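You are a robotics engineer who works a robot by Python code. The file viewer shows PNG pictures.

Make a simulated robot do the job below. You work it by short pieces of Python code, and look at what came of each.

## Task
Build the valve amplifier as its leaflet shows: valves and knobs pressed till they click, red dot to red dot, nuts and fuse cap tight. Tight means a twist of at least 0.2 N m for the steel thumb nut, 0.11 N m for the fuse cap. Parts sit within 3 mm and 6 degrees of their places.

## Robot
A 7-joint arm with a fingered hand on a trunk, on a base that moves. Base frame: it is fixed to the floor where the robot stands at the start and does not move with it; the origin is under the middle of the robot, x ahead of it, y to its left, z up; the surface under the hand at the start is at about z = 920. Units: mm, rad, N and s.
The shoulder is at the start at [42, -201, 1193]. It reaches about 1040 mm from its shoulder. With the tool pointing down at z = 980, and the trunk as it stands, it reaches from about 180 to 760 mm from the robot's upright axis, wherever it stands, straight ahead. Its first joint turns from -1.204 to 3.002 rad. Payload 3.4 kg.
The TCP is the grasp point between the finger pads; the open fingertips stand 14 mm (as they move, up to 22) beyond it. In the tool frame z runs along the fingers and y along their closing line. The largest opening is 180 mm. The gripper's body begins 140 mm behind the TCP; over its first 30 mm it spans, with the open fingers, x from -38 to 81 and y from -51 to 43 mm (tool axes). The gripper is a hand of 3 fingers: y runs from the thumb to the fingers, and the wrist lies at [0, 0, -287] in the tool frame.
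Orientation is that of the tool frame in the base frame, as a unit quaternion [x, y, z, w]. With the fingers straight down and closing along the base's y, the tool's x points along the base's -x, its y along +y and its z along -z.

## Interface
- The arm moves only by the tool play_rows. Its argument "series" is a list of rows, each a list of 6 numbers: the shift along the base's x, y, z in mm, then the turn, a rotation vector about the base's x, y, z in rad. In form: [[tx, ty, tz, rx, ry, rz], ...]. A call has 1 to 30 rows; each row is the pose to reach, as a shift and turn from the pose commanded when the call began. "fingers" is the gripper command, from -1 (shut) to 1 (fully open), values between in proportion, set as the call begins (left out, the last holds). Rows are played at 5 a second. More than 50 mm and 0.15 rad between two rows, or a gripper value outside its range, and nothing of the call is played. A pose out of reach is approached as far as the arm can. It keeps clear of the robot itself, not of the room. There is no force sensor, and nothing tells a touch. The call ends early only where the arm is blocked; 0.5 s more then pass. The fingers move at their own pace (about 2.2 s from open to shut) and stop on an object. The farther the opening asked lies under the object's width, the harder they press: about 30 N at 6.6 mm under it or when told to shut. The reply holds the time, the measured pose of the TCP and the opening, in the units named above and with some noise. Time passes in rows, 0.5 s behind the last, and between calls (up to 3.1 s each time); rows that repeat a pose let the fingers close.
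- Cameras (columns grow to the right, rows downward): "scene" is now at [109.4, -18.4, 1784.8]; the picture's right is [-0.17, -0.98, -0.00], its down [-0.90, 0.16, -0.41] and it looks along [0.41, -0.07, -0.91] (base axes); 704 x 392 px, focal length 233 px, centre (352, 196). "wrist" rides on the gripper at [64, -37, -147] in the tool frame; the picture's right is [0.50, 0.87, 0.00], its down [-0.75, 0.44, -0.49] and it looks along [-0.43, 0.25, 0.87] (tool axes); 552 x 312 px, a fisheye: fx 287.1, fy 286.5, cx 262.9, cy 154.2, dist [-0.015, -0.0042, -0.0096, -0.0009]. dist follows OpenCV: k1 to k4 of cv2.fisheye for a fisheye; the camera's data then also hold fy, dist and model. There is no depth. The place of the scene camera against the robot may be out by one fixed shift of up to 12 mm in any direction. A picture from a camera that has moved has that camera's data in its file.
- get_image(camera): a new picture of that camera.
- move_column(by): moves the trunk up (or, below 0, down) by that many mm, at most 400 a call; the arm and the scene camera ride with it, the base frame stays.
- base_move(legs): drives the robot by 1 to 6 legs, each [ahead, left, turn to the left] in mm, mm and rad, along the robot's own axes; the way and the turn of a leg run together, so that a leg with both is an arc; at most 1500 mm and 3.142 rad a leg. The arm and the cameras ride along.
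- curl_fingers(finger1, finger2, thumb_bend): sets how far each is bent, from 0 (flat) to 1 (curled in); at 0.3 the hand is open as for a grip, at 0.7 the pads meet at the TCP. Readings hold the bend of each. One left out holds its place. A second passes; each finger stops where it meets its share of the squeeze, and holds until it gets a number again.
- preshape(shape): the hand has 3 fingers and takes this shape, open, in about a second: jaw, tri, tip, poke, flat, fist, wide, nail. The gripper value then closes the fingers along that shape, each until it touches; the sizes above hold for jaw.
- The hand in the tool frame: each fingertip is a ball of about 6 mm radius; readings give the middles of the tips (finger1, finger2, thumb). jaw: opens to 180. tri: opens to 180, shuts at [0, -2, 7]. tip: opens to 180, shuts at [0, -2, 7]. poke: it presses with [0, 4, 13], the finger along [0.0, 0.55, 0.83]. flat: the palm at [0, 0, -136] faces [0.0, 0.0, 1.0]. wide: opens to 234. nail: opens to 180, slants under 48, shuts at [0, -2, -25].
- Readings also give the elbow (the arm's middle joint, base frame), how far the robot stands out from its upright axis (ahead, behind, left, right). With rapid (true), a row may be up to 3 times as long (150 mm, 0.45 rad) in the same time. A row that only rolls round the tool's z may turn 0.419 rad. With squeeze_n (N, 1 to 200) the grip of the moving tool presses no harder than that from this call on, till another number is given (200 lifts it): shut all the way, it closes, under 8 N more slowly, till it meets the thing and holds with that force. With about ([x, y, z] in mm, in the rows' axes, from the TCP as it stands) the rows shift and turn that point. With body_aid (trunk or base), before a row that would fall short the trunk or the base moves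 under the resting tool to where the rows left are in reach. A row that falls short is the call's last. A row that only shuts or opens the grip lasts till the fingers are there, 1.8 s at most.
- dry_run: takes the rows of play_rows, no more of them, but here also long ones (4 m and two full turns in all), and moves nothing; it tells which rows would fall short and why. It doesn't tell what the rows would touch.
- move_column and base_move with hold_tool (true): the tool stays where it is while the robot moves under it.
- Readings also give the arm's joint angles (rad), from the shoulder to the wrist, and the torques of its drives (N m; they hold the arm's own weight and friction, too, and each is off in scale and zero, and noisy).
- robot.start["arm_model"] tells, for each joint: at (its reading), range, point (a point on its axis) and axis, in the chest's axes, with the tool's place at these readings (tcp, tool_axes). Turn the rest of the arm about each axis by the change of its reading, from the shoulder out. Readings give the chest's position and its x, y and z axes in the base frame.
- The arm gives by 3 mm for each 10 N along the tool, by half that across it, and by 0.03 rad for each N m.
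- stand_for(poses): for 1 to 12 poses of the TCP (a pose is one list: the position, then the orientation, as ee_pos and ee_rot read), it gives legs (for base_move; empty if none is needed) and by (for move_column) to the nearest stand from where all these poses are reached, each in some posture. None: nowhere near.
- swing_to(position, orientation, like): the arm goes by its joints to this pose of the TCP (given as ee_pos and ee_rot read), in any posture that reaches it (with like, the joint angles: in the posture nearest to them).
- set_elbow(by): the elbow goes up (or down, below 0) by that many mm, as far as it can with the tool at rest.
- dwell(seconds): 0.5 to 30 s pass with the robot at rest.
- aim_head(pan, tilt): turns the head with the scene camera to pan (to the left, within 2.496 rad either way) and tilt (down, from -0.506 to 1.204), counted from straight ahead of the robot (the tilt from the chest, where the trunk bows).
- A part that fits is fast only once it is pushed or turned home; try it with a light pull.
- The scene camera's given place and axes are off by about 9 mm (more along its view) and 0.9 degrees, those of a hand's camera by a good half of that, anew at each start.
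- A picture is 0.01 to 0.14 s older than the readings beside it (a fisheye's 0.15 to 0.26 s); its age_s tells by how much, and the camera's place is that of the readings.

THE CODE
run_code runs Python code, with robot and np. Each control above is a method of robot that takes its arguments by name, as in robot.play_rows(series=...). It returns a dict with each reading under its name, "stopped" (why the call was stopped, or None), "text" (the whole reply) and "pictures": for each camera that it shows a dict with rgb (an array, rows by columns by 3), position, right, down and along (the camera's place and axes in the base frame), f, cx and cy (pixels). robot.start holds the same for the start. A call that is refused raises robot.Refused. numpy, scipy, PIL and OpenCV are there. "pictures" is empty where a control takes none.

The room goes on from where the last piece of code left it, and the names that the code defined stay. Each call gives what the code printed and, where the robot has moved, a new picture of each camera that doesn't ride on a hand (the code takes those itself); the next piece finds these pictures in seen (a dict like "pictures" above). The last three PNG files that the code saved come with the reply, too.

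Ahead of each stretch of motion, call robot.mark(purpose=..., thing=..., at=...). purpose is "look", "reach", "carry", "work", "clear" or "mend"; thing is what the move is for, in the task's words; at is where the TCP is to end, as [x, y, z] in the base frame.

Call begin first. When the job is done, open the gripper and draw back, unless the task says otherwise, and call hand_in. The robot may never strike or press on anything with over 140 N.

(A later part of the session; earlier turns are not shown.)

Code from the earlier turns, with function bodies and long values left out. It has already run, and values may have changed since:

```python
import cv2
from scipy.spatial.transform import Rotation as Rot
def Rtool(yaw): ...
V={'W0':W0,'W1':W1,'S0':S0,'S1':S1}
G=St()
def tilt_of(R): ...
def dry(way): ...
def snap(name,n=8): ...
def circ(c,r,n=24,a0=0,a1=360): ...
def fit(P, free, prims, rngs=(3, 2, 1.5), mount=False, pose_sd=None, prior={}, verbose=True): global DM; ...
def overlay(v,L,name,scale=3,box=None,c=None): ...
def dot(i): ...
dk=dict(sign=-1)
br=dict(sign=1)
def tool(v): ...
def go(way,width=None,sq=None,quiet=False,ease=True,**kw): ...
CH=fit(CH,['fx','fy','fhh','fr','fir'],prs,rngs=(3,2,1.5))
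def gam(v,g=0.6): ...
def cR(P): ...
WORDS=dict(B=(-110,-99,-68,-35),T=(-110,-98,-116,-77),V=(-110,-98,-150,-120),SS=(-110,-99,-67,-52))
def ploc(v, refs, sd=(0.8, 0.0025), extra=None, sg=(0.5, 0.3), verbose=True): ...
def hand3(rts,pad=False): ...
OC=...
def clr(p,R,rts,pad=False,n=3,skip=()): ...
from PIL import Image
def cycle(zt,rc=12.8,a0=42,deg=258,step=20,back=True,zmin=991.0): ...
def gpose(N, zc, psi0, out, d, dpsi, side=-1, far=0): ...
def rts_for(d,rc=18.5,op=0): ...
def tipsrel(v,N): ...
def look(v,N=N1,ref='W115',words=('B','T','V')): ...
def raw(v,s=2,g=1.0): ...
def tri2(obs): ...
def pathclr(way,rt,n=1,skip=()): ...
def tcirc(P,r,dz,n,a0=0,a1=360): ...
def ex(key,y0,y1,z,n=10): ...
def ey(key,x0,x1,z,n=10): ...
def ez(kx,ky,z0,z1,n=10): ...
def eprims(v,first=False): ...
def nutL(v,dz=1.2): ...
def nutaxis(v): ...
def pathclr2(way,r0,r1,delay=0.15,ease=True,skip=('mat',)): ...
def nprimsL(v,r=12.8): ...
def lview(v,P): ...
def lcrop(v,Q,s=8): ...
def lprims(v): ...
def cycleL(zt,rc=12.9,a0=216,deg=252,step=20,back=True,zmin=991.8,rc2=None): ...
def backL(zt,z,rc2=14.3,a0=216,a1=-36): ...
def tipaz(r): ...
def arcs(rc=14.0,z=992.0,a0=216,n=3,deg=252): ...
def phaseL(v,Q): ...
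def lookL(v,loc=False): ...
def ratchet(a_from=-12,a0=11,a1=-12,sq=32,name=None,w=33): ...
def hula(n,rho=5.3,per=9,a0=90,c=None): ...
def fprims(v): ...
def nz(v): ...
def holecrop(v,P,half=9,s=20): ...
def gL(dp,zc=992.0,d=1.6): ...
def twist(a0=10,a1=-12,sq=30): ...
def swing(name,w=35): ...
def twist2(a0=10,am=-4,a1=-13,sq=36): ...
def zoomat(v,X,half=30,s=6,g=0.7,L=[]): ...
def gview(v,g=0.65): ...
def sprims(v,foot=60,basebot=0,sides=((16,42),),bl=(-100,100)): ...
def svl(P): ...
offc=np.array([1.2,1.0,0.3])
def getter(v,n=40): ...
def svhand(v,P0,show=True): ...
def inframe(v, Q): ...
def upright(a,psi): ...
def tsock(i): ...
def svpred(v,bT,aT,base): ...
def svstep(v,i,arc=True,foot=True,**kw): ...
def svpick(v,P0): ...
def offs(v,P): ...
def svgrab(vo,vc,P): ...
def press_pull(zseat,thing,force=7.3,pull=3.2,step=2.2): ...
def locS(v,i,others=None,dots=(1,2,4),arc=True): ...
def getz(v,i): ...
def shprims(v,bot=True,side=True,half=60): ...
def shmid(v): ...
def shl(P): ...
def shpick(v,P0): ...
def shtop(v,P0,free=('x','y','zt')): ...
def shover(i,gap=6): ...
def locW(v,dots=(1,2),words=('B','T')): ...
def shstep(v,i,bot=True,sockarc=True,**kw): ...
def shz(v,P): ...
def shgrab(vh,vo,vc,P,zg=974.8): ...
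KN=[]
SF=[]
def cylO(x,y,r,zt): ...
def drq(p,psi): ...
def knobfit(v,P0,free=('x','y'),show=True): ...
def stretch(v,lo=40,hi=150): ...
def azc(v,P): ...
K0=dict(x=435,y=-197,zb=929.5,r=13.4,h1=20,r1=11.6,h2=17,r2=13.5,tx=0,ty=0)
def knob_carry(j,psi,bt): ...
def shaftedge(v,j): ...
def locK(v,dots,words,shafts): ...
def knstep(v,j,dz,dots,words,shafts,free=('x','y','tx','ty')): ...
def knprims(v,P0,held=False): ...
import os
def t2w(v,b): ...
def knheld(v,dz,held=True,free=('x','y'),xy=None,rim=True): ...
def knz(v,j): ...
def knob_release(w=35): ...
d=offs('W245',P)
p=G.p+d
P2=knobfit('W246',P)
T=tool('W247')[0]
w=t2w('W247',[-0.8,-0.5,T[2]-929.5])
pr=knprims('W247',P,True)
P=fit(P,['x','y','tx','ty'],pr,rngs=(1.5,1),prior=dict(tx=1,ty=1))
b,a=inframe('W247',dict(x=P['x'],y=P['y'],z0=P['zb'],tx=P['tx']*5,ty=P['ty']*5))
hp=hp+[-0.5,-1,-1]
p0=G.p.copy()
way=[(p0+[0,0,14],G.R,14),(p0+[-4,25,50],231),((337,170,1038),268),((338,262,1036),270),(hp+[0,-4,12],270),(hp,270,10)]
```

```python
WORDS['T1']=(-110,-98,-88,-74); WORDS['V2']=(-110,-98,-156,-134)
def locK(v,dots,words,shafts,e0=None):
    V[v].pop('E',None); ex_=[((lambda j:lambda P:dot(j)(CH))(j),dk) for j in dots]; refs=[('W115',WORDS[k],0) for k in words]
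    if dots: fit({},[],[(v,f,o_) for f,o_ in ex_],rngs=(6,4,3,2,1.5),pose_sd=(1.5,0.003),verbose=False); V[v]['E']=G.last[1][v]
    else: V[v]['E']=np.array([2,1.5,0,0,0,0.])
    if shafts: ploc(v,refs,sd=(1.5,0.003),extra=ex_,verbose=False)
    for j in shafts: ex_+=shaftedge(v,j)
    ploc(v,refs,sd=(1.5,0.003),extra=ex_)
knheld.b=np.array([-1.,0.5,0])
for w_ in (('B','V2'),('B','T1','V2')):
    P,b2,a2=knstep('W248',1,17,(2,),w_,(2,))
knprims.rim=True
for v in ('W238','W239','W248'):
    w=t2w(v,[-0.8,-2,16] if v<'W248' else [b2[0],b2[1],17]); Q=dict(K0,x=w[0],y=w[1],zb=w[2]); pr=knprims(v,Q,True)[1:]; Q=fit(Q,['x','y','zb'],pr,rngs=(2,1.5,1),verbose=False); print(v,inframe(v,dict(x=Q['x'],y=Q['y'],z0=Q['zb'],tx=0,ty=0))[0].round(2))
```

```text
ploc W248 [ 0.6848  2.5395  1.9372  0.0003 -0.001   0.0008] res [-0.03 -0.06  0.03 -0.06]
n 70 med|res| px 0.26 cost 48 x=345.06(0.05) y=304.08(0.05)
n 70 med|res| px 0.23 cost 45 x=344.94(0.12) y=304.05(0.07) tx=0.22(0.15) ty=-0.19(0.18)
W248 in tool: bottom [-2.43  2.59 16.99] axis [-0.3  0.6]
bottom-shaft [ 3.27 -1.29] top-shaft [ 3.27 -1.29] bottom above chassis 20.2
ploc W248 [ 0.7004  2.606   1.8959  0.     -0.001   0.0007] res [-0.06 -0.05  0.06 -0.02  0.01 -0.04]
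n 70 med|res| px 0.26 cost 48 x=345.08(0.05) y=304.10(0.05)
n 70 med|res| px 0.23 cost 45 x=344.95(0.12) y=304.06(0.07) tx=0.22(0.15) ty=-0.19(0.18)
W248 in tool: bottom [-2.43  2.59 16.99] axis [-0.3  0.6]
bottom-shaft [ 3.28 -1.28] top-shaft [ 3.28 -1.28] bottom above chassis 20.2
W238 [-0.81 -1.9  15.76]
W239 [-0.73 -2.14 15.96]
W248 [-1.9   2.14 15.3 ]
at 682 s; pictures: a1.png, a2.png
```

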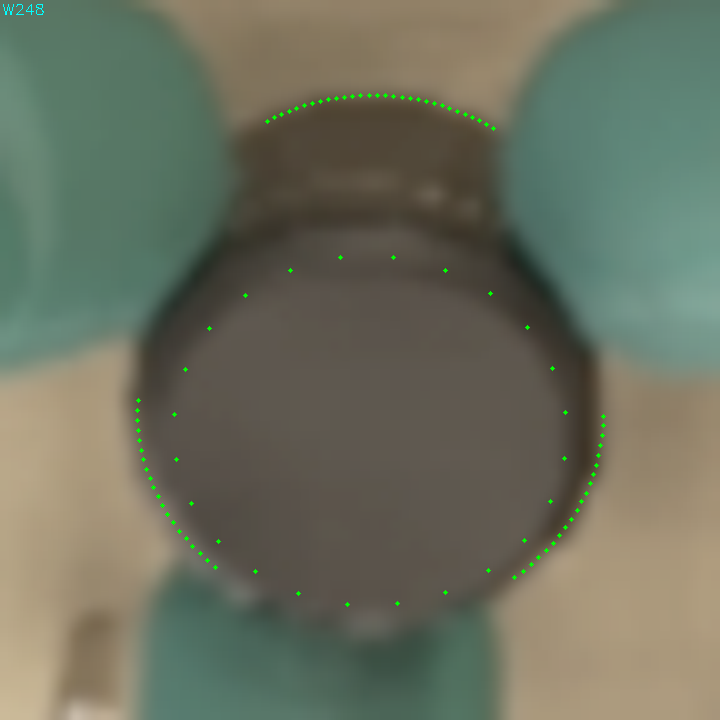

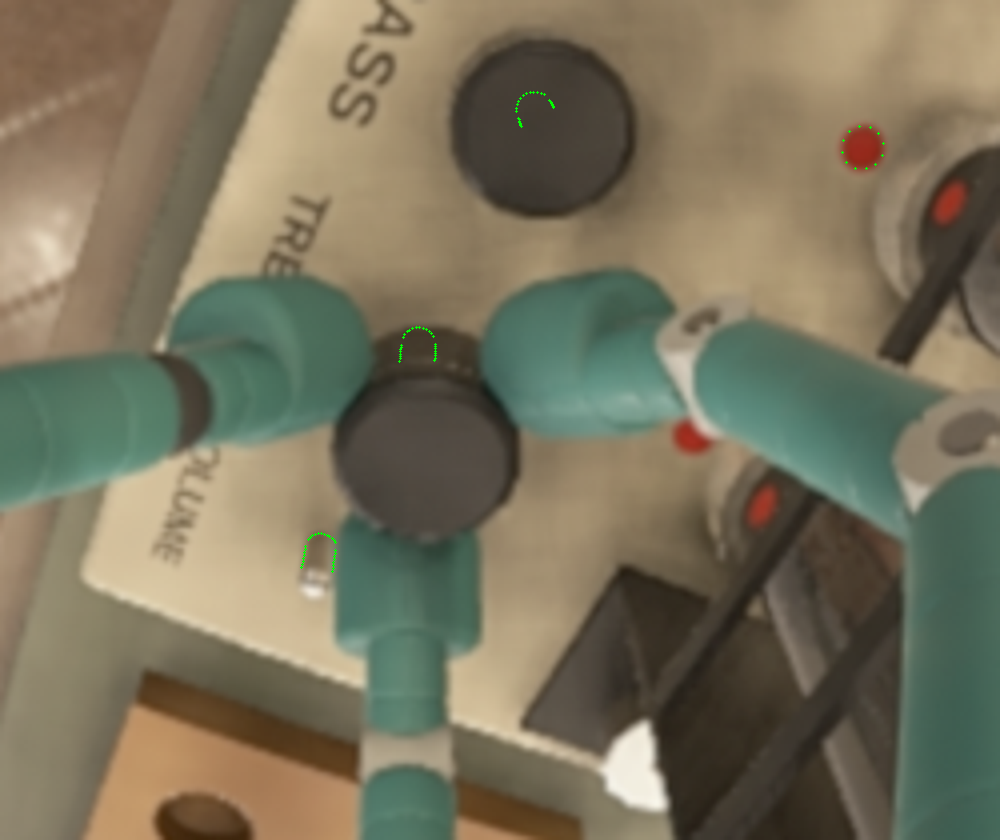

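```python
def knfull(v,b0,zfree=True,a0=(0,0)):
    w=t2w(v,b0); P=dict(K0,x=w[0],y=w[1],zb=w[2],tx=a0[0],ty=a0[1]); a=azc(v,P); g2=gview(v,0.8); g=stretch(v,10,130); o=dict(usemask=False,thr=2)
    tx=lambda P,h:np.array([P['x']+P['tx']*h/20,P['y']+P['ty']*h/20,P['zb']+h])
    def tc_(P,h,r,n,a1,a2):
        X,T_=circ([0,0,0],r,n,a1,a2); ax=np.array([P['tx']/20,P['ty']/20,1]); Rr=Rot.from_rotvec(np.cross([0,0,1],ax/np.linalg.norm(ax))); return Rr.apply(X)+tx(P,h),Rr.apply(T_)
    pr=[(g2,lambda P:tc_(P,0,P['r'],30,a-30,a+30),dict(dk,**o)),
        (g2,lambda P:tc_(P,P['h2'],P['r2'],20,a+85,a+140),dict(dk,**o)),(g2,lambda P:tc_(P,P['h2'],P['r2'],20,a-140,a-85),dict(dk,**o)),
        (g,lambda P:tc_(P,P['h2'],P['r2'],20,a-28,a+28),dict(br,**o)),
        (g,lambda P:tc_(P,P['h1'],P['r1'],14,a+25,a+100),dict(br,**o)),(g,lambda P:tc_(P,P['h1'],P['r1'],14,a-100,a-25),dict(br,**o))]
    P=fit(P,['x','y','tx','ty']+(['zb'] if zfree else []),pr,rngs=(2.5,2,1.5,1),prior=dict(tx=1.5,ty=1.5,zb=1.0))
    b,a_=inframe(v,dict(x=P['x'],y=P['y'],z0=P['zb'],tx=P['tx']*5,ty=P['ty']*5)); print(v,'in tool: bottom',b.round(2),'axis',np.degrees(a_[:2]).round(1))
    return P,b,a_,zoomat(v,(P['x'],P['y'],P['zb']+10),34,8,g=0.6,L=[q[1](P) for q in pr])
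ims=[]
for v,b0 in (('W238',(-0.8,-1.9,15.7)),('W239',(-0.7,-2.1,15.7)),('W248',(-1.9,2.1,16))):
    P,b,a,im=knfull(v,b0); ims.append(im)
Image.fromarray(np.hstack(ims)).save('a1.png')
for v,b0 in (('W237',(-1,-0.5,16.6)),('W247',(-1,1.7,17))): knfull(v,b0)
```

```text
n 117 med|res| px 0.27 cost 97 x=337.23(0.15) y=352.54(0.13) tx=0.19(0.18) ty=-0.35(0.11) zb=1001.47(0.32)
W238 in tool: bottom [-0.71 -1.97 15.73] axis [-0.8  0.4]
n 118 med|res| px 0.33 cost 112 x=337.49(0.17) y=350.50(0.13) tx=0.03(0.20) ty=-0.25(0.11) zb=995.17(0.34)
W239 in tool: bottom [-0.63 -2.13 15.86] axis [-0.5 -0.1]
n 116 med|res| px 0.25 cost 79 x=344.83(0.15) y=304.73(0.12) tx=0.28(0.17) ty=-1.26(0.12) zb=999.79(0.31)
W248 in tool: bottom [-1.8   2.34 16.21] axis [-3.4  0.8]
n 117 med|res| px 0.22 cost 62 x=431.86(0.14) y=-197.46(0.13) tx=0.49(0.15) ty=-1.14(0.10) zb=927.71(0.29)
W237 in tool: bottom [-1.98 -1.14 18.4 ] axis [-0.5  3.3]
n 117 med|res| px 0.20 cost 60 x=372.48(0.13) y=-191.81(0.12) tx=0.62(0.16) ty=-0.62(0.08) zb=933.40(0.29)
W247 in tool: bottom [ 0.02  1.02 15.51] axis [-0.2  2.1]
at 682 s; pictures: a1.png
```

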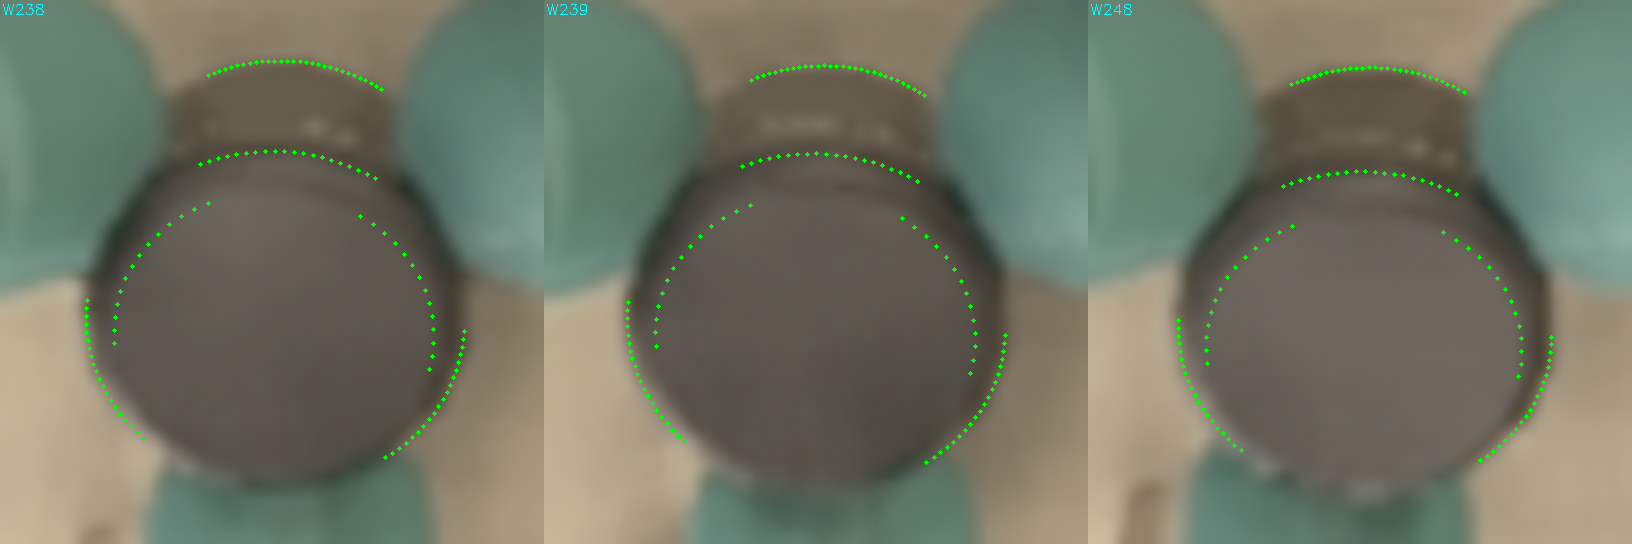

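```python
at_=np.array([np.radians(-2.3),np.radians(0.55),-1.]); at_/=np.linalg.norm(at_); R=upright(at_,270); print(tilt_of(R))
bt=np.array([-1.8,2.34,16.2]); db=R.apply(bt)-G.R.apply(bt); P=knfull('W248',bt)[0]
d=np.array([SF[1]['x']-P['x'],SF[1]['y']-P['y'],0])-db; d[2]=-4.5; print(d)
r=go([(G.p+d,R,3)])
def knstep2(v,j,bt,dots,words,shafts):
    if v not in V: snap(v)
    locK(v,dots,words,shafts); P,b,a,im=knfull(v,bt); S=SF[j]
    print('bottom-shaft',np.round([P['x']-S['x'],P['y']-S['y']],2),'lean deg',np.round(np.degrees([P['tx']/20,P['ty']/20]),1),'bottom above chassis %.1f'%(P['zb']-CH['z']))
    L=[dot(k)(CH) for k in dots]+[f(CH) for k in range(3) for f,_ in shaftedge(v,k)]
    im2=overlay(gview(v,0.8),L,None,3,(150,30,400,240)); Image.fromarray(im).save('a1.png'); Image.fromarray(im2).save('a2.png'); return P,b,a
P,b2,a2=knstep2('W249',1,bt,(2,),('B','T1','V2'),(2,))
```

```text
[ 0.55 -2.3 ]
n 116 med|res| px 0.25 cost 79 x=344.84(0.15) y=304.72(0.12) tx=0.28(0.18) ty=-1.26(0.12) zb=999.76(0.31)
W248 in tool: bottom [-1.8   2.35 16.24] axis [-3.4  0.8]
[-3.19525395  1.30839706 -4.5       ]
t 683.3 pos [338.3, 306.7, 1009.2] err [ 0.9  1.3 -1. ] yaw -90.0 tilt [ 0.08 -2.19] w 22.6 bend [0.65, 0.65, 0.65] q [ 1.44  0.97 -1.27  2.32 -1.53  1.8  -1.73] elb [315.7, -26.1, 1231.0]  
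ploc W249 [ 1.8464  1.9096  1.0144  0.0009 -0.0013  0.0022] res [-0.07 -0.04 -0.03 -0.03 -0.18 -0.1 ]
n 117 med|res| px 0.37 cost 115 x=341.94(0.20) y=306.39(0.14) tx=0.80(0.20) ty=0.21(0.14) zb=993.73(0.38)
W249 in tool: bottom [-0.79  2.31 16.7 ] axis [-1.6  2.5]
bottom-shaft [0.15 1.01] lean deg [2.3 0.6] bottom above chassis 15.0
at 683 s; pictures: scene, a1.png, a2.png
```

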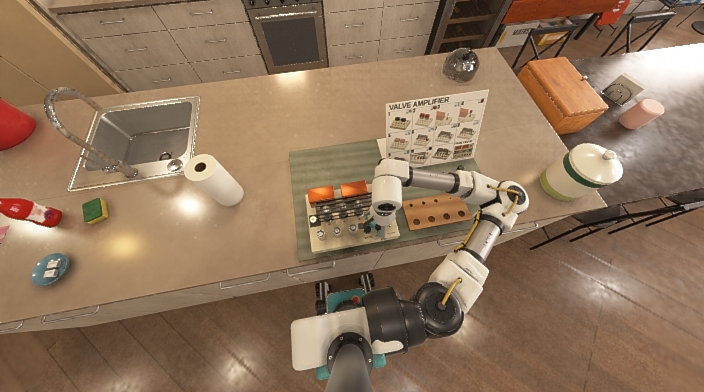

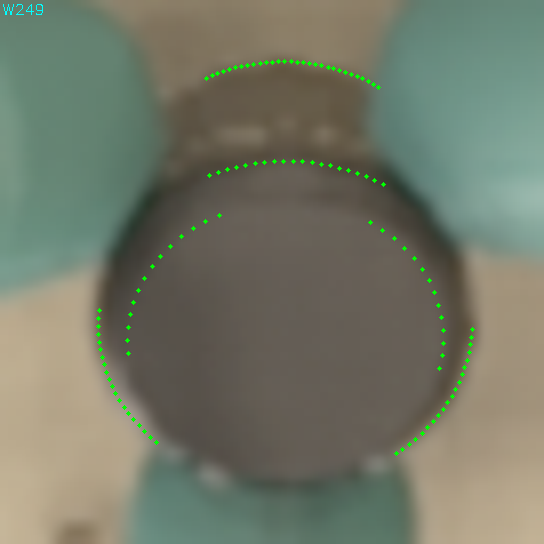

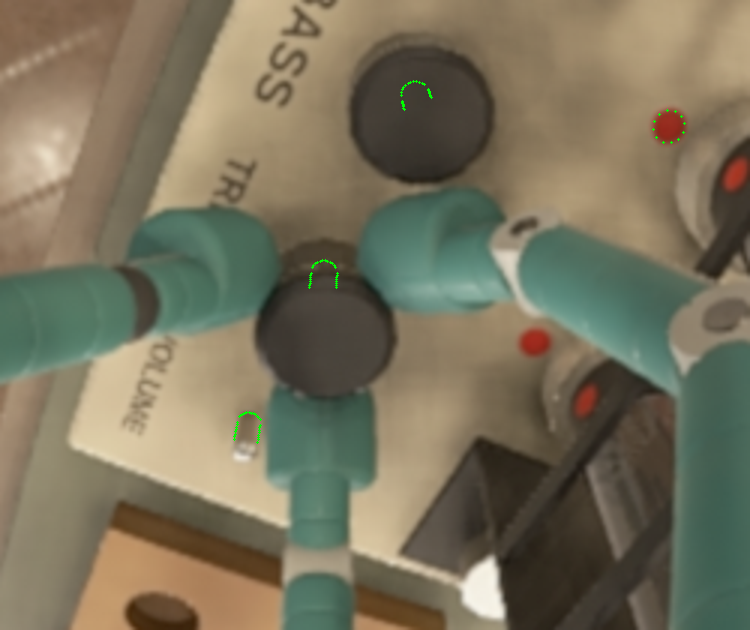

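```python
P,b2,a2=knstep2('W249',1,b2,(1,2),('B','V2'),(2,))
knheld.b=b2; P,_,_=knstep('W249',1,16.3,(1,2),('B','V2'),(2,)); os.remove('a2.png'); print(G.r['joint torques'],tool('W249')[0])
```

```text
ploc W249 [ 2.0017  1.9148  0.9853  0.0009 -0.0004  0.0024] res [-0.09 -0.04 -0.23 -0.08]
n 117 med|res| px 0.37 cost 116 x=341.98(0.20) y=306.38(0.14) tx=0.82(0.20) ty=0.21(0.14) zb=993.63(0.38)
W249 in tool: bottom [-0.8   2.33 16.74] axis [-1.6  2.5]
bottom-shaft [0.19 1.01] lean deg [2.3 0.6] bottom above chassis 14.9
ploc W249 [ 2.0017  1.9148  0.9853  0.0009 -0.0004  0.0024] res [-0.09 -0.04 -0.23 -0.08]
n 69 med|res| px 0.19 cost 60 x=342.35(0.04) y=306.77(0.05)
n 70 med|res| px 0.23 cost 42 x=341.99(0.13) y=306.47(0.08) tx=0.33(0.16) ty=1.08(0.16)
W249 in tool: bottom [-0.43  2.7  16.29] axis [0.9 1.1]
bottom-shaft [0.56 1.39] top-shaft [0.56 1.39] bottom above chassis 15.3
[18.52, 0.37, 5.58, -1.02, 0.58, 0.06, 0.12] [ 337.37585452  305.71195041 1009.38265919]
at 683 s; pictures: a1.png
```

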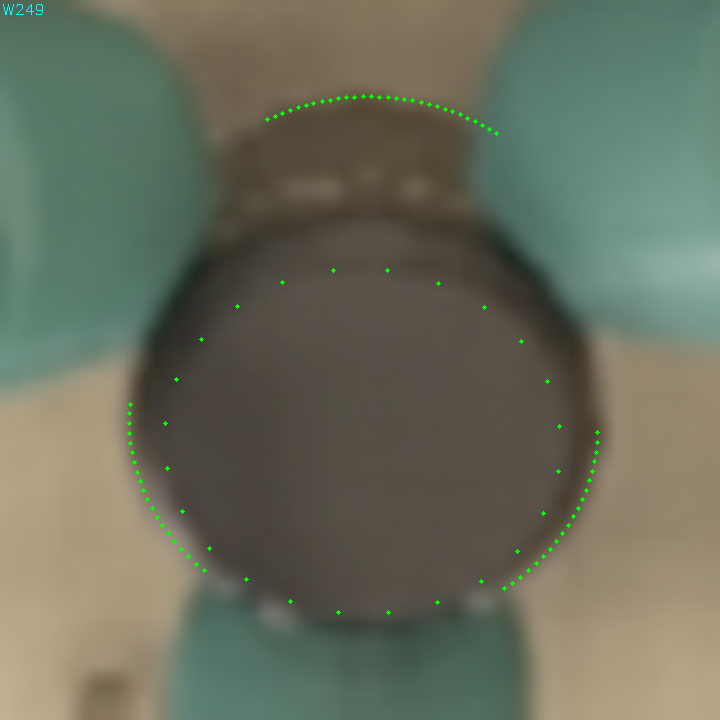

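```python
r=go([(G.p+[-0.35,-1.1,-1.5],G.R,2)]); print(r['joint torques'])
P,b2,a2=knstep2('W250',1,np.r_[b2[:2],16.4],(1,2),('B','V2'),(2,)); knheld.b=b2; P,_,_=knstep('W250',1,16.3,(1,2),('B','V2'),(2,)); os.remove('a2.png')
```

```text
t 684.1 pos [338.9, 305.6, 1008.3] err [ 1.8  1.3 -0.4] yaw -90.0 tilt [ 0.08 -2.19] w 22.6 bend [0.65, 0.65, 0.65] q [ 1.43  0.98 -1.27  2.33 -1.54  1.8  -1.74] elb [312.2, -27.4, 1233.1]  
[18.48, 1.1, 5.54, -1.36, 0.45, 0.16, 0.09]
ploc W250 [ 1.7514  0.8443 -0.4294  0.0016 -0.0003  0.0023] res [-0.1  -0.02 -0.15 -0.07]
n 115 med|res| px 0.30 cost 124 x=340.93(0.21) y=306.01(0.16) tx=0.29(0.21) ty=0.64(0.14) zb=992.50(0.43)
W250 in tool: bottom [-0.19  1.88 16.83] axis [-0.3  0.9]
bottom-shaft [-0.87  0.63] lean deg [0.8 1.8] bottom above chassis 13.7
ploc W250 [ 1.7514  0.8443 -0.4294  0.0016 -0.0003  0.0023] res [-0.1  -0.02 -0.15 -0.07]
n 70 med|res| px 0.23 cost 64 x=340.99(0.04) y=306.47(0.05)
n 70 med|res| px 0.27 cost 51 x=340.61(0.13) y=306.14(0.09) tx=0.29(0.17) ty=1.12(0.21)
W250 in tool: bottom [ 0.25  1.95 16.28] axis [1.  0.9]
bottom-shaft [-0.81  1.09] top-shaft [-0.81  1.09] bottom above chassis 14.3
at 684 s; pictures: scene, a1.png
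```

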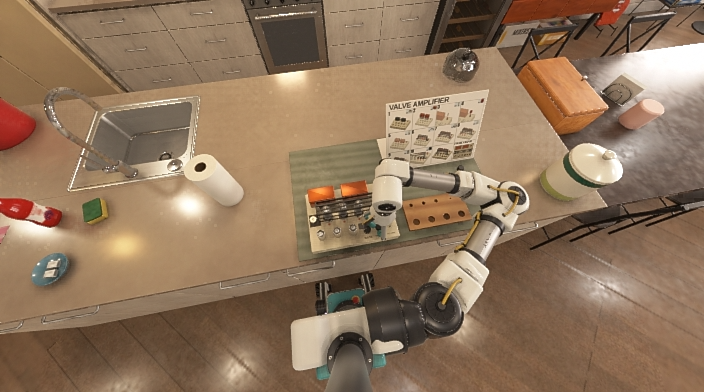

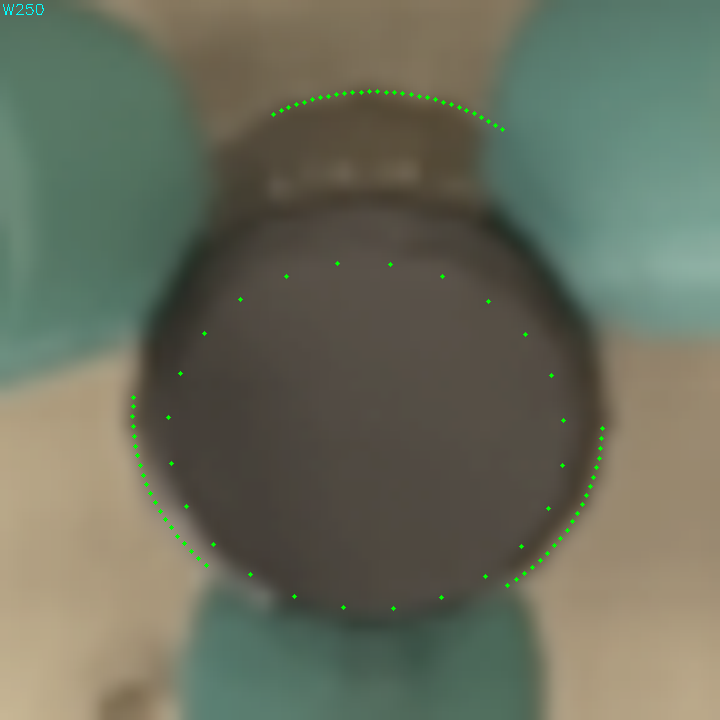

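```python
r=go([(G.p+[0.9,-0.9,-0.3],G.R,2),(G.p+[0.9,-0.9,-5.3],G.R,1.3)]); print(r['joint torques'])
P,b2,a2=knstep2('W251',1,np.r_[b2[:2],16.4],(1,2),('B','V2'),(2,))
```

```text
t 685.6 pos [337.9, 305.7, 1007.4] err [-0.1  2.3  4. ] yaw -90.2 tilt [ 0.08 -2.03] w 23.4 bend [0.66, 0.65, 0.65] q [ 1.43  0.99 -1.27  2.33 -1.54  1.79 -1.74] elb [308.9, -30.2, 1230.8]  
[16.04, 1.46, 3.45, -0.92, -0.13, 0.5, 0.12]
ploc W251 [ 2.6666  1.9336  0.5815  0.0012 -0.0005  0.0027] res [-0.1  -0.05 -0.17 -0.01]
n 117 med|res| px 0.27 cost 91 x=341.90(0.18) y=305.17(0.15) tx=0.23(0.18) ty=-0.16(0.12) zb=991.62(0.37)
W251 in tool: bottom [-0.57  2.07 16.03] axis [-2.5  0.9]
bottom-shaft [ 0.1  -0.21] lean deg [ 0.7 -0.5] bottom above chassis 12.9
at 686 s; pictures: scene, a1.png, a2.png
```

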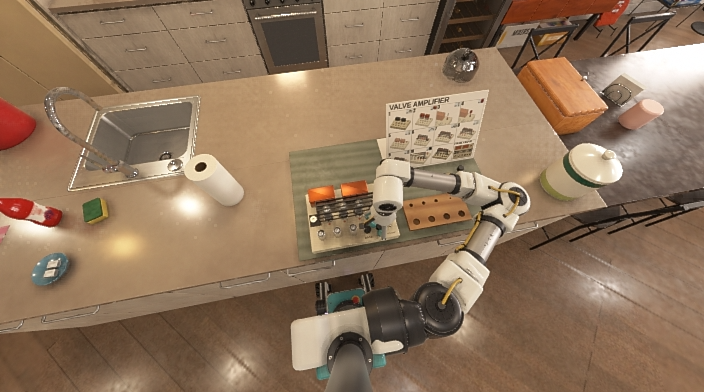

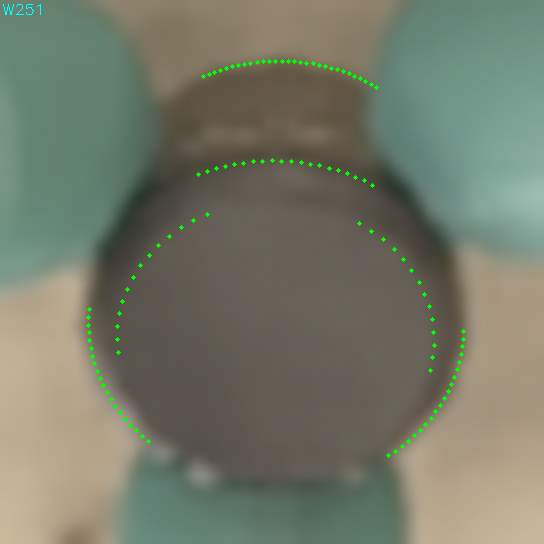

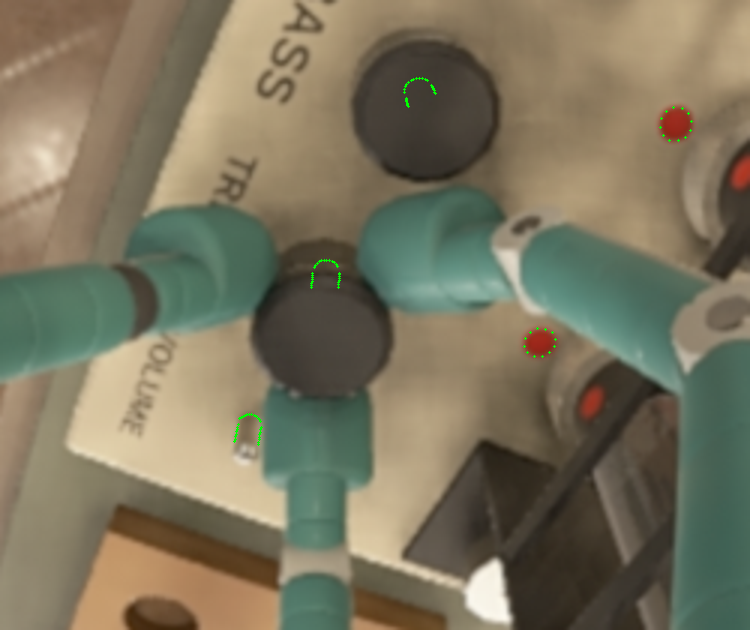

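```python
for v in ('W239','W240','W241','W242','W243'):
    P,b,a,im=knfull(v,(-0.3,-2.6,15.7)); print('   ->',np.round([P['x']-SF[0]['x'],P['y']-SF[0]['y'],P['zb']-CH['z']],2))
for dd,ww,ss in (((1,2),('B','V2'),(2,)),((1,2),('B',),(2,)),((1,2),('V2','T1'),(2,)),((1,2),('B','V2'),())):
    locK('W251',dd,ww,ss); P,b,a,im=knfull('W251',b2); print('   ->',np.round([P['x']-SF[1]['x'],P['y']-SF[1]['y'],P['zb']-CH['z']],2))
locK('W251',(1,2),('B','V2'),(2,))
# neighbour knob and shaft as checks
v='W251'; P=dict(K0,x=SF[0]['x'],y=SF[0]['y'],zb=CH['z']+0.5); pr=[(gview(v,0.8),lambda P:circ([P['x'],P['y'],P['zb']+P['h2']],P['r2'],40),dict(dk,thr=3,usemask=False))]
Q=fit(P,['x','y','r2'],pr,rngs=(2,1.5)); print('BASS knob - shaft',Q['x']-SF[0]['x'],Q['y']-SF[0]['y'])
```

```text
n 118 med|res| px 0.33 cost 112 x=337.49(0.17) y=350.51(0.13) tx=0.02(0.20) ty=-0.25(0.11) zb=995.19(0.34)
W239 in tool: bottom [-0.62 -2.13 15.84] axis [-0.5 -0.2]
   -> [-0.4   0.14 16.42]
n 117 med|res| px 0.28 cost 123 x=337.86(0.16) y=350.53(0.12) tx=-0.26(0.21) ty=-0.26(0.11) zb=987.72(0.30)
W240 in tool: bottom [ 0.31 -2.94 15.31] axis [-0.5 -1. ]
   -> [-0.03  0.16  8.96]
n 117 med|res| px 0.30 cost 112 x=337.71(0.16) y=351.13(0.13) tx=0.20(0.20) ty=-0.17(0.12) zb=981.19(0.32)
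W241 in tool: bottom [ 0.21 -3.   14.86] axis [-0.3  0.3]
   -> [-0.18  0.77  2.42]
n 114 med|res| px 0.30 cost 111 x=337.89(0.16) y=350.96(0.13) tx=0.14(0.20) ty=-0.18(0.12) zb=980.50(0.35)
W242 in tool: bottom [-0.29 -2.6  14.58] axis [-0.3  0.2]
   -> [-0.01  0.59  1.73]
n 117 med|res| px 0.23 cost 93 x=337.53(0.15) y=351.29(0.11) tx=0.55(0.17) ty=-0.14(0.11) zb=981.71(0.30)
W243 in tool: bottom [ 0.05 -3.16 15.13] axis [-0.2  1.2]
   -> [-0.36  0.92  2.94]
ploc W251 [ 2.6666  1.9336  0.5815  0.0012 -0.0005  0.0027] res [-0.1  -0.05 -0.17 -0.01]
n 117 med|res| px 0.27 cost 90 x=341.88(0.18) y=305.19(0.14) tx=0.24(0.18) ty=-0.16(0.12) zb=991.67(0.36)
W251 in tool: bottom [-0.56  2.05 15.98] axis [-2.5  0.9]
   -> [ 0.09 -0.19 12.9 ]
ploc W251 [ 2.5062  1.7457  0.3743  0.0019 -0.0016  0.0035] res [-0.15 -0.13]
n 117 med|res| px 0.27 cost 90 x=341.96(0.18) y=305.14(0.14) tx=0.22(0.18) ty=-0.17(0.12) zb=991.45(0.36)
W251 in tool: bottom [-0.56  2.05 15.98] axis [-2.5  0.9]
   -> [ 0.17 -0.23 12.68]
ploc W251 [ 2.7965  2.0044  0.5315  0.0008 -0.0001  0.0022] res [-0.17  0.   -0.1  -0.03]
n 117 med|res| px 0.27 cost 91 x=341.92(0.18) y=305.18(0.14) tx=0.24(0.18) ty=-0.15(0.12) zb=991.63(0.36)
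W251 in tool: bottom [-0.56  2.06 15.98] axis [-2.5  0.9]
   -> [ 0.12 -0.19 12.87]
ploc W251 [ 2.6198  1.9912  0.6313  0.001  -0.0007  0.0017] res [-0.04 -0.01  0.01  0.02]
n 117 med|res| px 0.27 cost 90 x=341.80(0.18) y=305.18(0.14) tx=0.23(0.18) ty=-0.15(0.12) zb=991.74(0.36)
W251 in tool: bottom [-0.56  2.05 15.98] axis [-2.5  0.9]
   -> [ 0.   -0.2  12.97]
ploc W251 [ 2.6666  1.9336  0.5815  0.0012 -0.0005  0.0027] res [-0.1  -0.05 -0.17 -0.01]
n 40 med|res| px 0.11 cost 6 x=337.96(0.04) y=350.38(0.04) r2=13.74(0.03)
BASS knob - shaft 0.06281218909487052 0.013615263134170164
at 686 s; pictures: none, as the robot has not moved
```

```python
p0=G.p.copy(); r=go([(p0+[0,0,3],G.R,3),(p0+[-0.35,0.85,3],G.R,0.5),(p0+[-0.35,0.85,-0.5],G.R,1.2)]); print(r['joint torques'])
P,b2,a2=knstep2('W252',1,np.r_[b2[:2],16.2],(1,2),('B','V2'),(2,))
```

```text
t 687.3 pos [338.6, 306.1, 1003.6] err [1.  1.9 0.7] yaw -90.2 tilt [-0.   -2.11] w 23.2 bend [0.66, 0.65, 0.65] q [ 1.42  0.99 -1.27  2.33 -1.55  1.78 -1.74] elb [310.1, -29.8, 1229.9]  
[18.32, 1.41, 4.95, -1.4, 0.39, 0.79, 0.18]
ploc W252 [ 0.9505  1.6298 -0.3104  0.0008 -0.0001  0.004 ] res [-0.1  -0.09 -0.27 -0.1 ]
n 117 med|res| px 0.33 cost 108 x=341.93(0.18) y=305.64(0.14) tx=0.01(0.19) ty=-0.19(0.14) zb=987.53(0.34)
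W252 in tool: bottom [-0.28  2.22 16.05] axis [-2.5  0.2]
bottom-shaft [0.13 0.26] lean deg [ 0.  -0.6] bottom above chassis 8.8
at 687 s; pictures: scene, a1.png, a2.png
```

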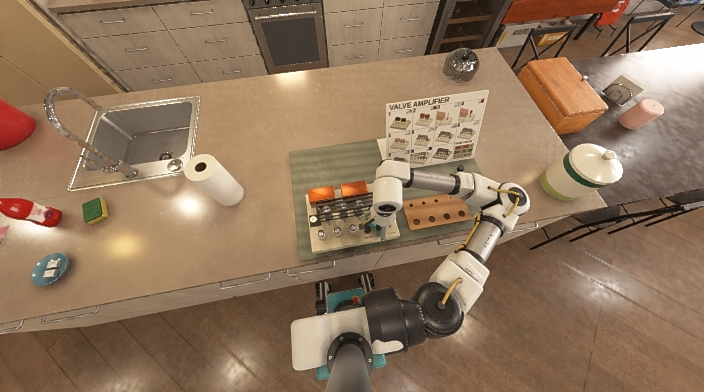

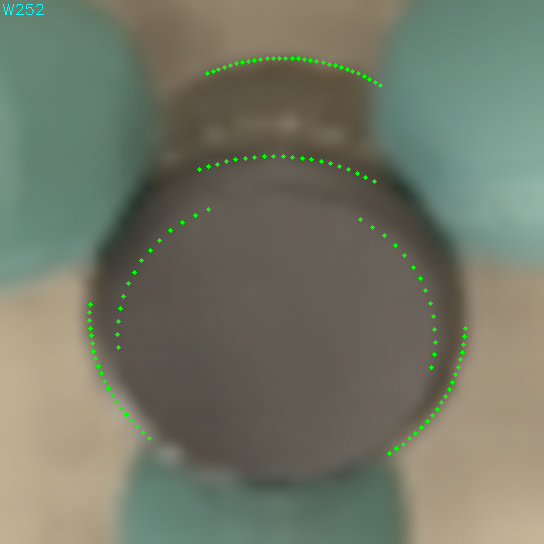

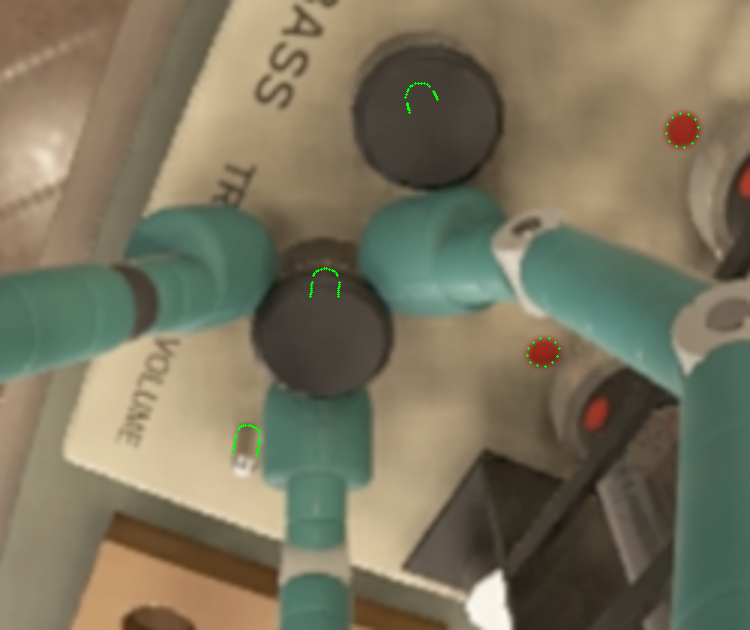

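```python
robot.mark(purpose='work',thing='knob',at=[SF[1]['x'],SF[1]['y'],995.5])
p=G.p.copy(); p[2]=987.8; r=go([(p,G.R,2.2)]); print(r['joint torques'])
P,b2,a2=knstep2('W253',1,np.r_[b2[:2],16],(1,2),('B','V2'),(2,)); knz('W253',1); print(tool('W253')[0])
```

```text
t 689.4 pos [338.7, 306.9, 994.9] err [1.1 2.7 7.1] yaw -90.2 tilt [ 0.16 -2.11] w 25.5 bend [0.66, 0.65, 0.65] q [ 1.4   0.99 -1.28  2.33 -1.57  1.78 -1.74] elb [306.7, -29.9, 1224.8]  
[13.74, 1.64, 2.46, -0.42, -0.36, 0.71, 0.16]
ploc W253 [ 0.6301  0.2805 -0.3317  0.0035 -0.0005  0.0025] res [-0.12  0.04 -0.08 -0.1 ]
n 118 med|res| px 0.34 cost 126 x=341.86(0.18) y=305.91(0.15) tx=0.22(0.19) ty=-0.34(0.14) zb=980.18(0.37)
W253 in tool: bottom [-0.91  2.41 15.17] axis [-3.1  1. ]
bottom-shaft [0.06 0.53] lean deg [ 0.6 -1. ] bottom above chassis 1.4
W253 knob bottom above chassis 0.73  side -0.39
[338.4846795  306.5104565  995.86033685]
at 689 s; pictures: scene, a1.png, a2.png
```

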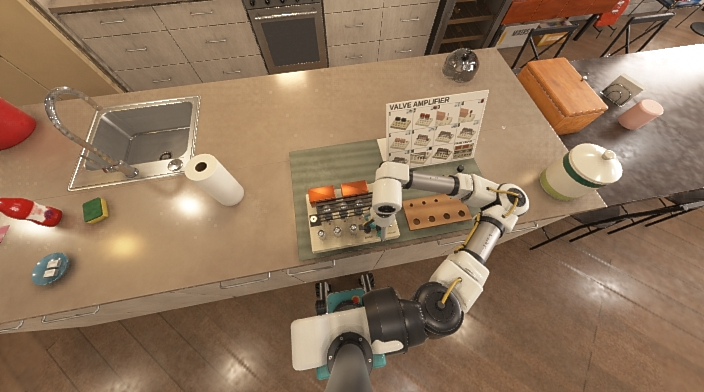

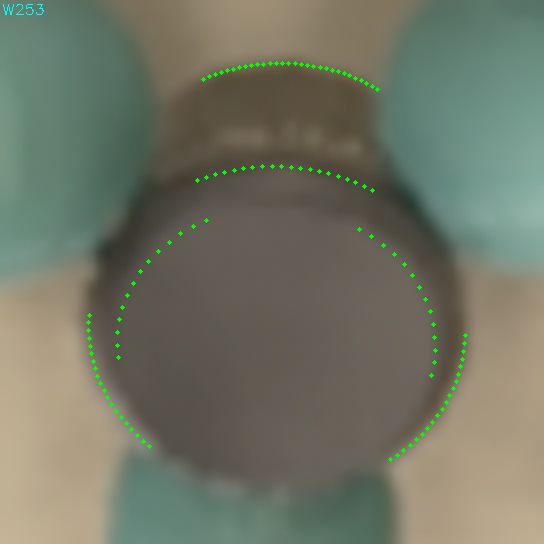

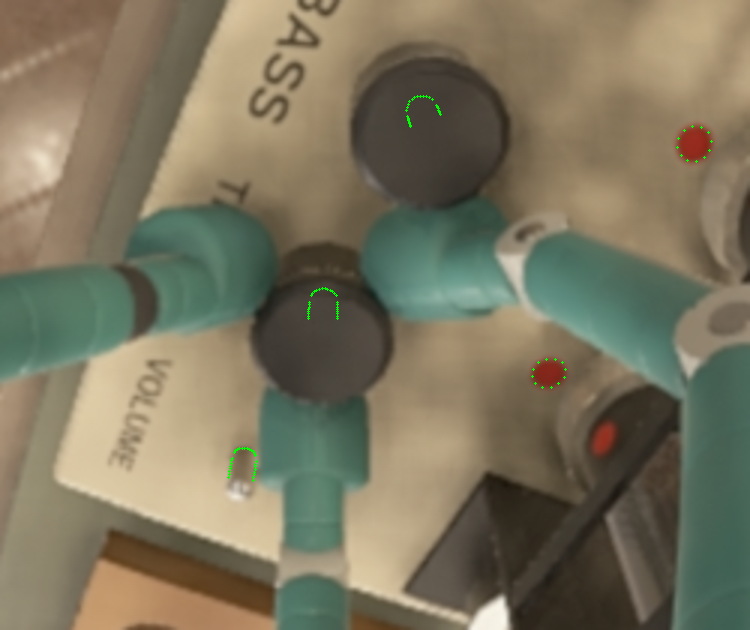

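```python
p=G.p.copy(); p[2]=999.2; r=go([(p,G.R,4)]); print(r['joint torques'])
P,b2,a2=knstep2('W254',1,np.r_[b2[:2],16],(1,2),('B','V2'),(2,)); knz('W254',1); print(tool('W254')[0]); os.remove('a1.png')
```

```text
t 690.5 pos [340.0, 307.2, 996.4] err [ 2.4  3.  -2.8] yaw -90.2 tilt [ 0.16 -2.11] w 24.8 bend [0.66, 0.65, 0.65] q [ 1.4   0.99 -1.27  2.33 -1.57  1.78 -1.74] elb [309.7, -32.3, 1220.8]  
[21.99, 1.14, 5.86, -1.32, 0.69, 1.31, 0.11]
ploc W254 [ 1.7994  1.2322 -0.6374  0.0021 -0.0004  0.0033] res [-0.11 -0.01 -0.16 -0.08]
n 118 med|res| px 0.28 cost 96 x=341.97(0.20) y=305.86(0.15) tx=0.40(0.18) ty=-0.36(0.14) zb=979.84(0.42)
W254 in tool: bottom [-0.64  2.13 17.22] axis [-3.1  1.2]
bottom-shaft [0.18 0.48] lean deg [ 1.1 -1. ] bottom above chassis 1.1
W254 knob bottom above chassis 0.64  side -0.55
[337.73642683 305.47319028 997.79222459]
at 691 s; pictures: scene, a2.png
```

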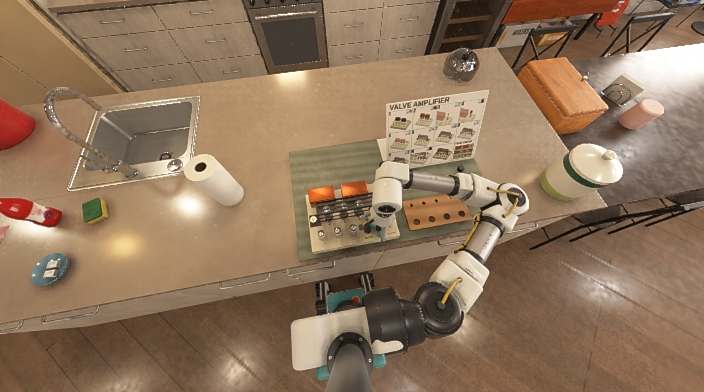

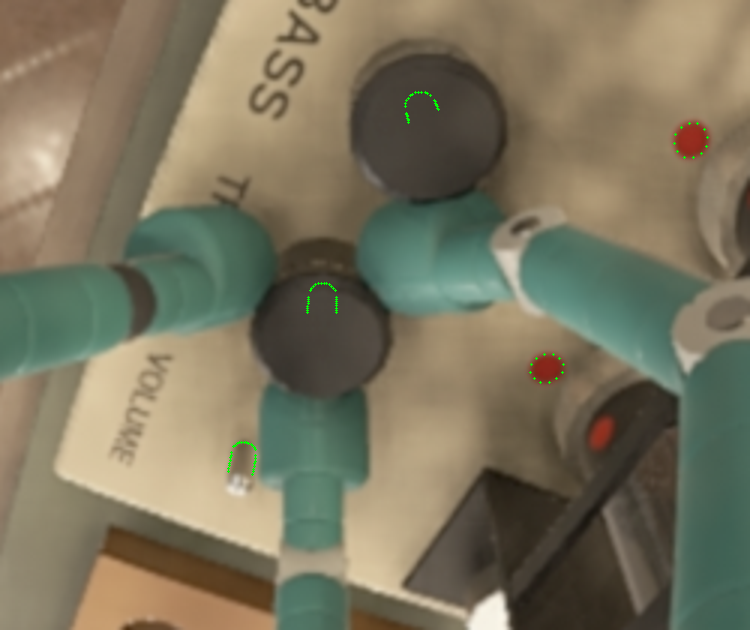

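```python
K=KN[2]
def easel(p,psi,rt):
    h=hand3((rt,)*3,False); X=Rtool(psi).apply(h[:,:3])+p; xe=633+(20-X[:,1])*20/217+0.75*(X[:,2]-929.5); return float(((xe-X[:,0])*0.8-h[:,3]).min())
print([(psi,round(easel(np.array([K['x'],K['y'],947.]),psi,26),1)) for psi in (205,220,230,238)])
r=knob_release()
hp=np.array([K['x']-0.5,K['y']+0.7,969.])-offc
way=[((336,262,1038),270),((338,185,1038),268),((420,60,1030),255),((575,-102,1000),235),(hp+[-2,2,12],234),(hp,234)]
OC['kn1']=cylO(-77.85,-95.3,13.6,20); pathclr(way,26,skip=('mat',)); dry(way)
robot.mark(purpose='reach',thing='knob',at=[K['x'],K['y'],947.5])
r=go(way,width=40)
P=knobfit('W255',K); print(offs('W255',P),tool('W255')[0])
```

```text
[(205, 17.4), (220, 16.9), (230, 18.1), (238, 19.9)]
t 692.1 pos [336.2, 303.7, 1031.5] err [-0.4  1.5  1. ] yaw -90.2 tilt [ 0.08 -2.19] w 35.2 bend [0.63, 0.63, 0.62] q [ 1.46  0.98 -1.23  2.32 -1.48  1.83 -1.73] elb [314.8, -28.8, 1241.8]  
18 [('cage', 18.4), ('cage', 20.1), ('cage', 43.1), ('cage', 69.0), ('chassis', 96.4), ('chassis', 125.3), ('cage', 151.4), ('cage', 174.1), ('cage', 198.6), ('cage', 225.7), ('cage', 256.2), ('chassis', 286.1), ('chassis', 307.9), ('chassis', 311.1), ('chassis', 308.2), ('chassis', 307.6), ('chassis', 307.5), ('chassis', 307.5)]
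18 every row is in reach
fingertips at the last pose, as now bent (base frame): [[617.0, -106.0, 962.0], [592.0, -138.0, 962.0], [576.0, -102.0, 962.0]]
t 696.6 pos [593.4, -114.5, 967.2] err [-0.5  1.9 -1.5] yaw -125.7 tilt [-0.21  0.15] w 40.3 bend [0.61, 0.61, 0.61] q [ 1.38  1.22 -1.23  1.   -1.71  1.64 -2.68] elb [235.9, -85.5, 1240.0]  
n 44 med|res| px 0.24 cost 33 x=594.46(0.06) y=-115.91(0.07)
[ 1.60102366 -0.20758505  0.        ] [ 592.60602339 -115.03006767  968.77499221]
at 697 s; pictures: scene, a1.png
```

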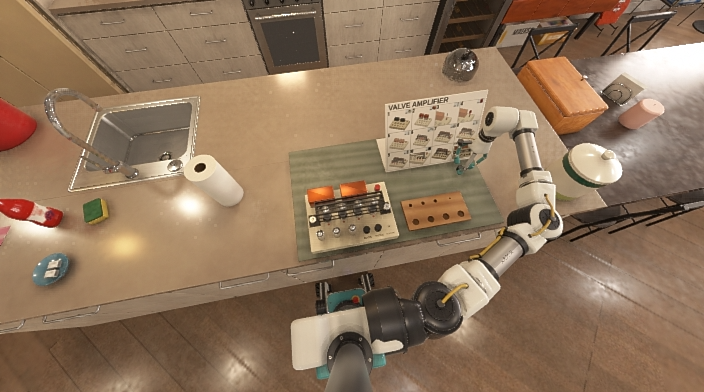

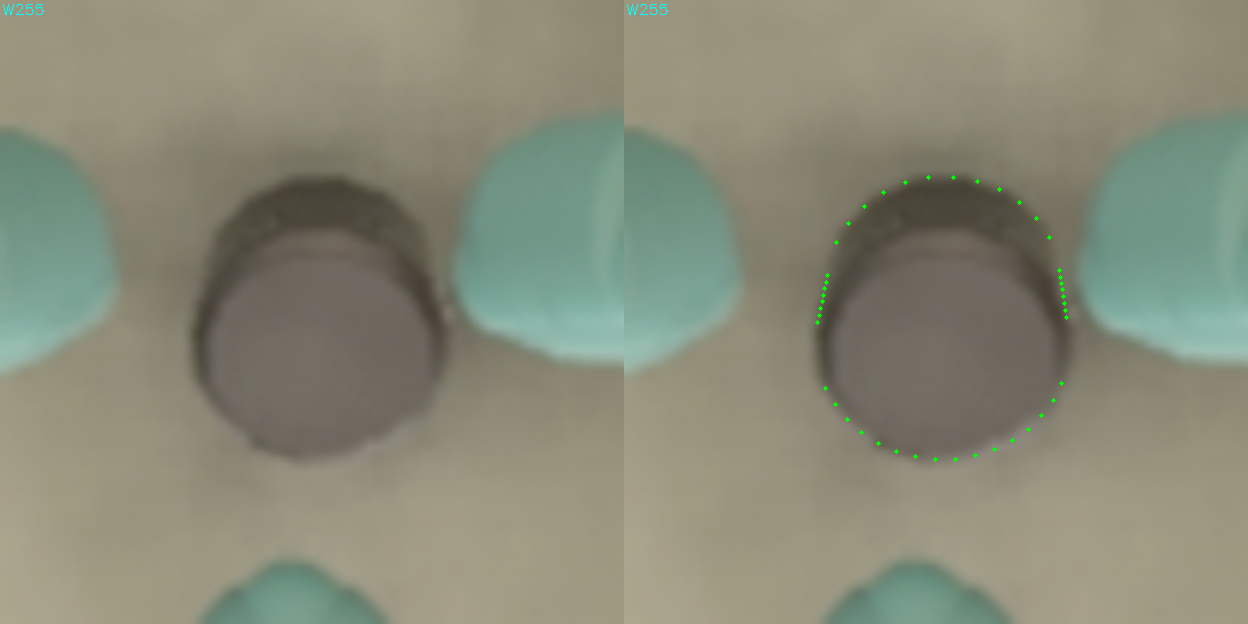

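```python
d=offs('W255',P); p=G.p+d; p[2]=947.8
r=go([(p+[0,0,8],G.R,10),(p,G.R,5)],width=34)
P2=knobfit('W256',P); print(offs('W256',P2),tool('W256')[0])
```

```text
t 697.9 pos [596.6, -114.6, 947.2] err [ 1.1  2.  -0.6] yaw -125.7 tilt [-0.21  0.15] w 33.8 bend [0.62, 0.62, 0.62] q [ 1.34  1.21 -1.24  0.99 -1.7   1.6  -2.69] elb [236.2, -82.0, 1233.1]  
n 40 med|res| px 0.30 cost 51 x=595.96(0.06) y=-115.47(0.07)
[0.02513466 0.56149183 0.        ] [ 595.68145874 -115.3579116   947.48970664]
at 698 s; pictures: scene, a1.png
```

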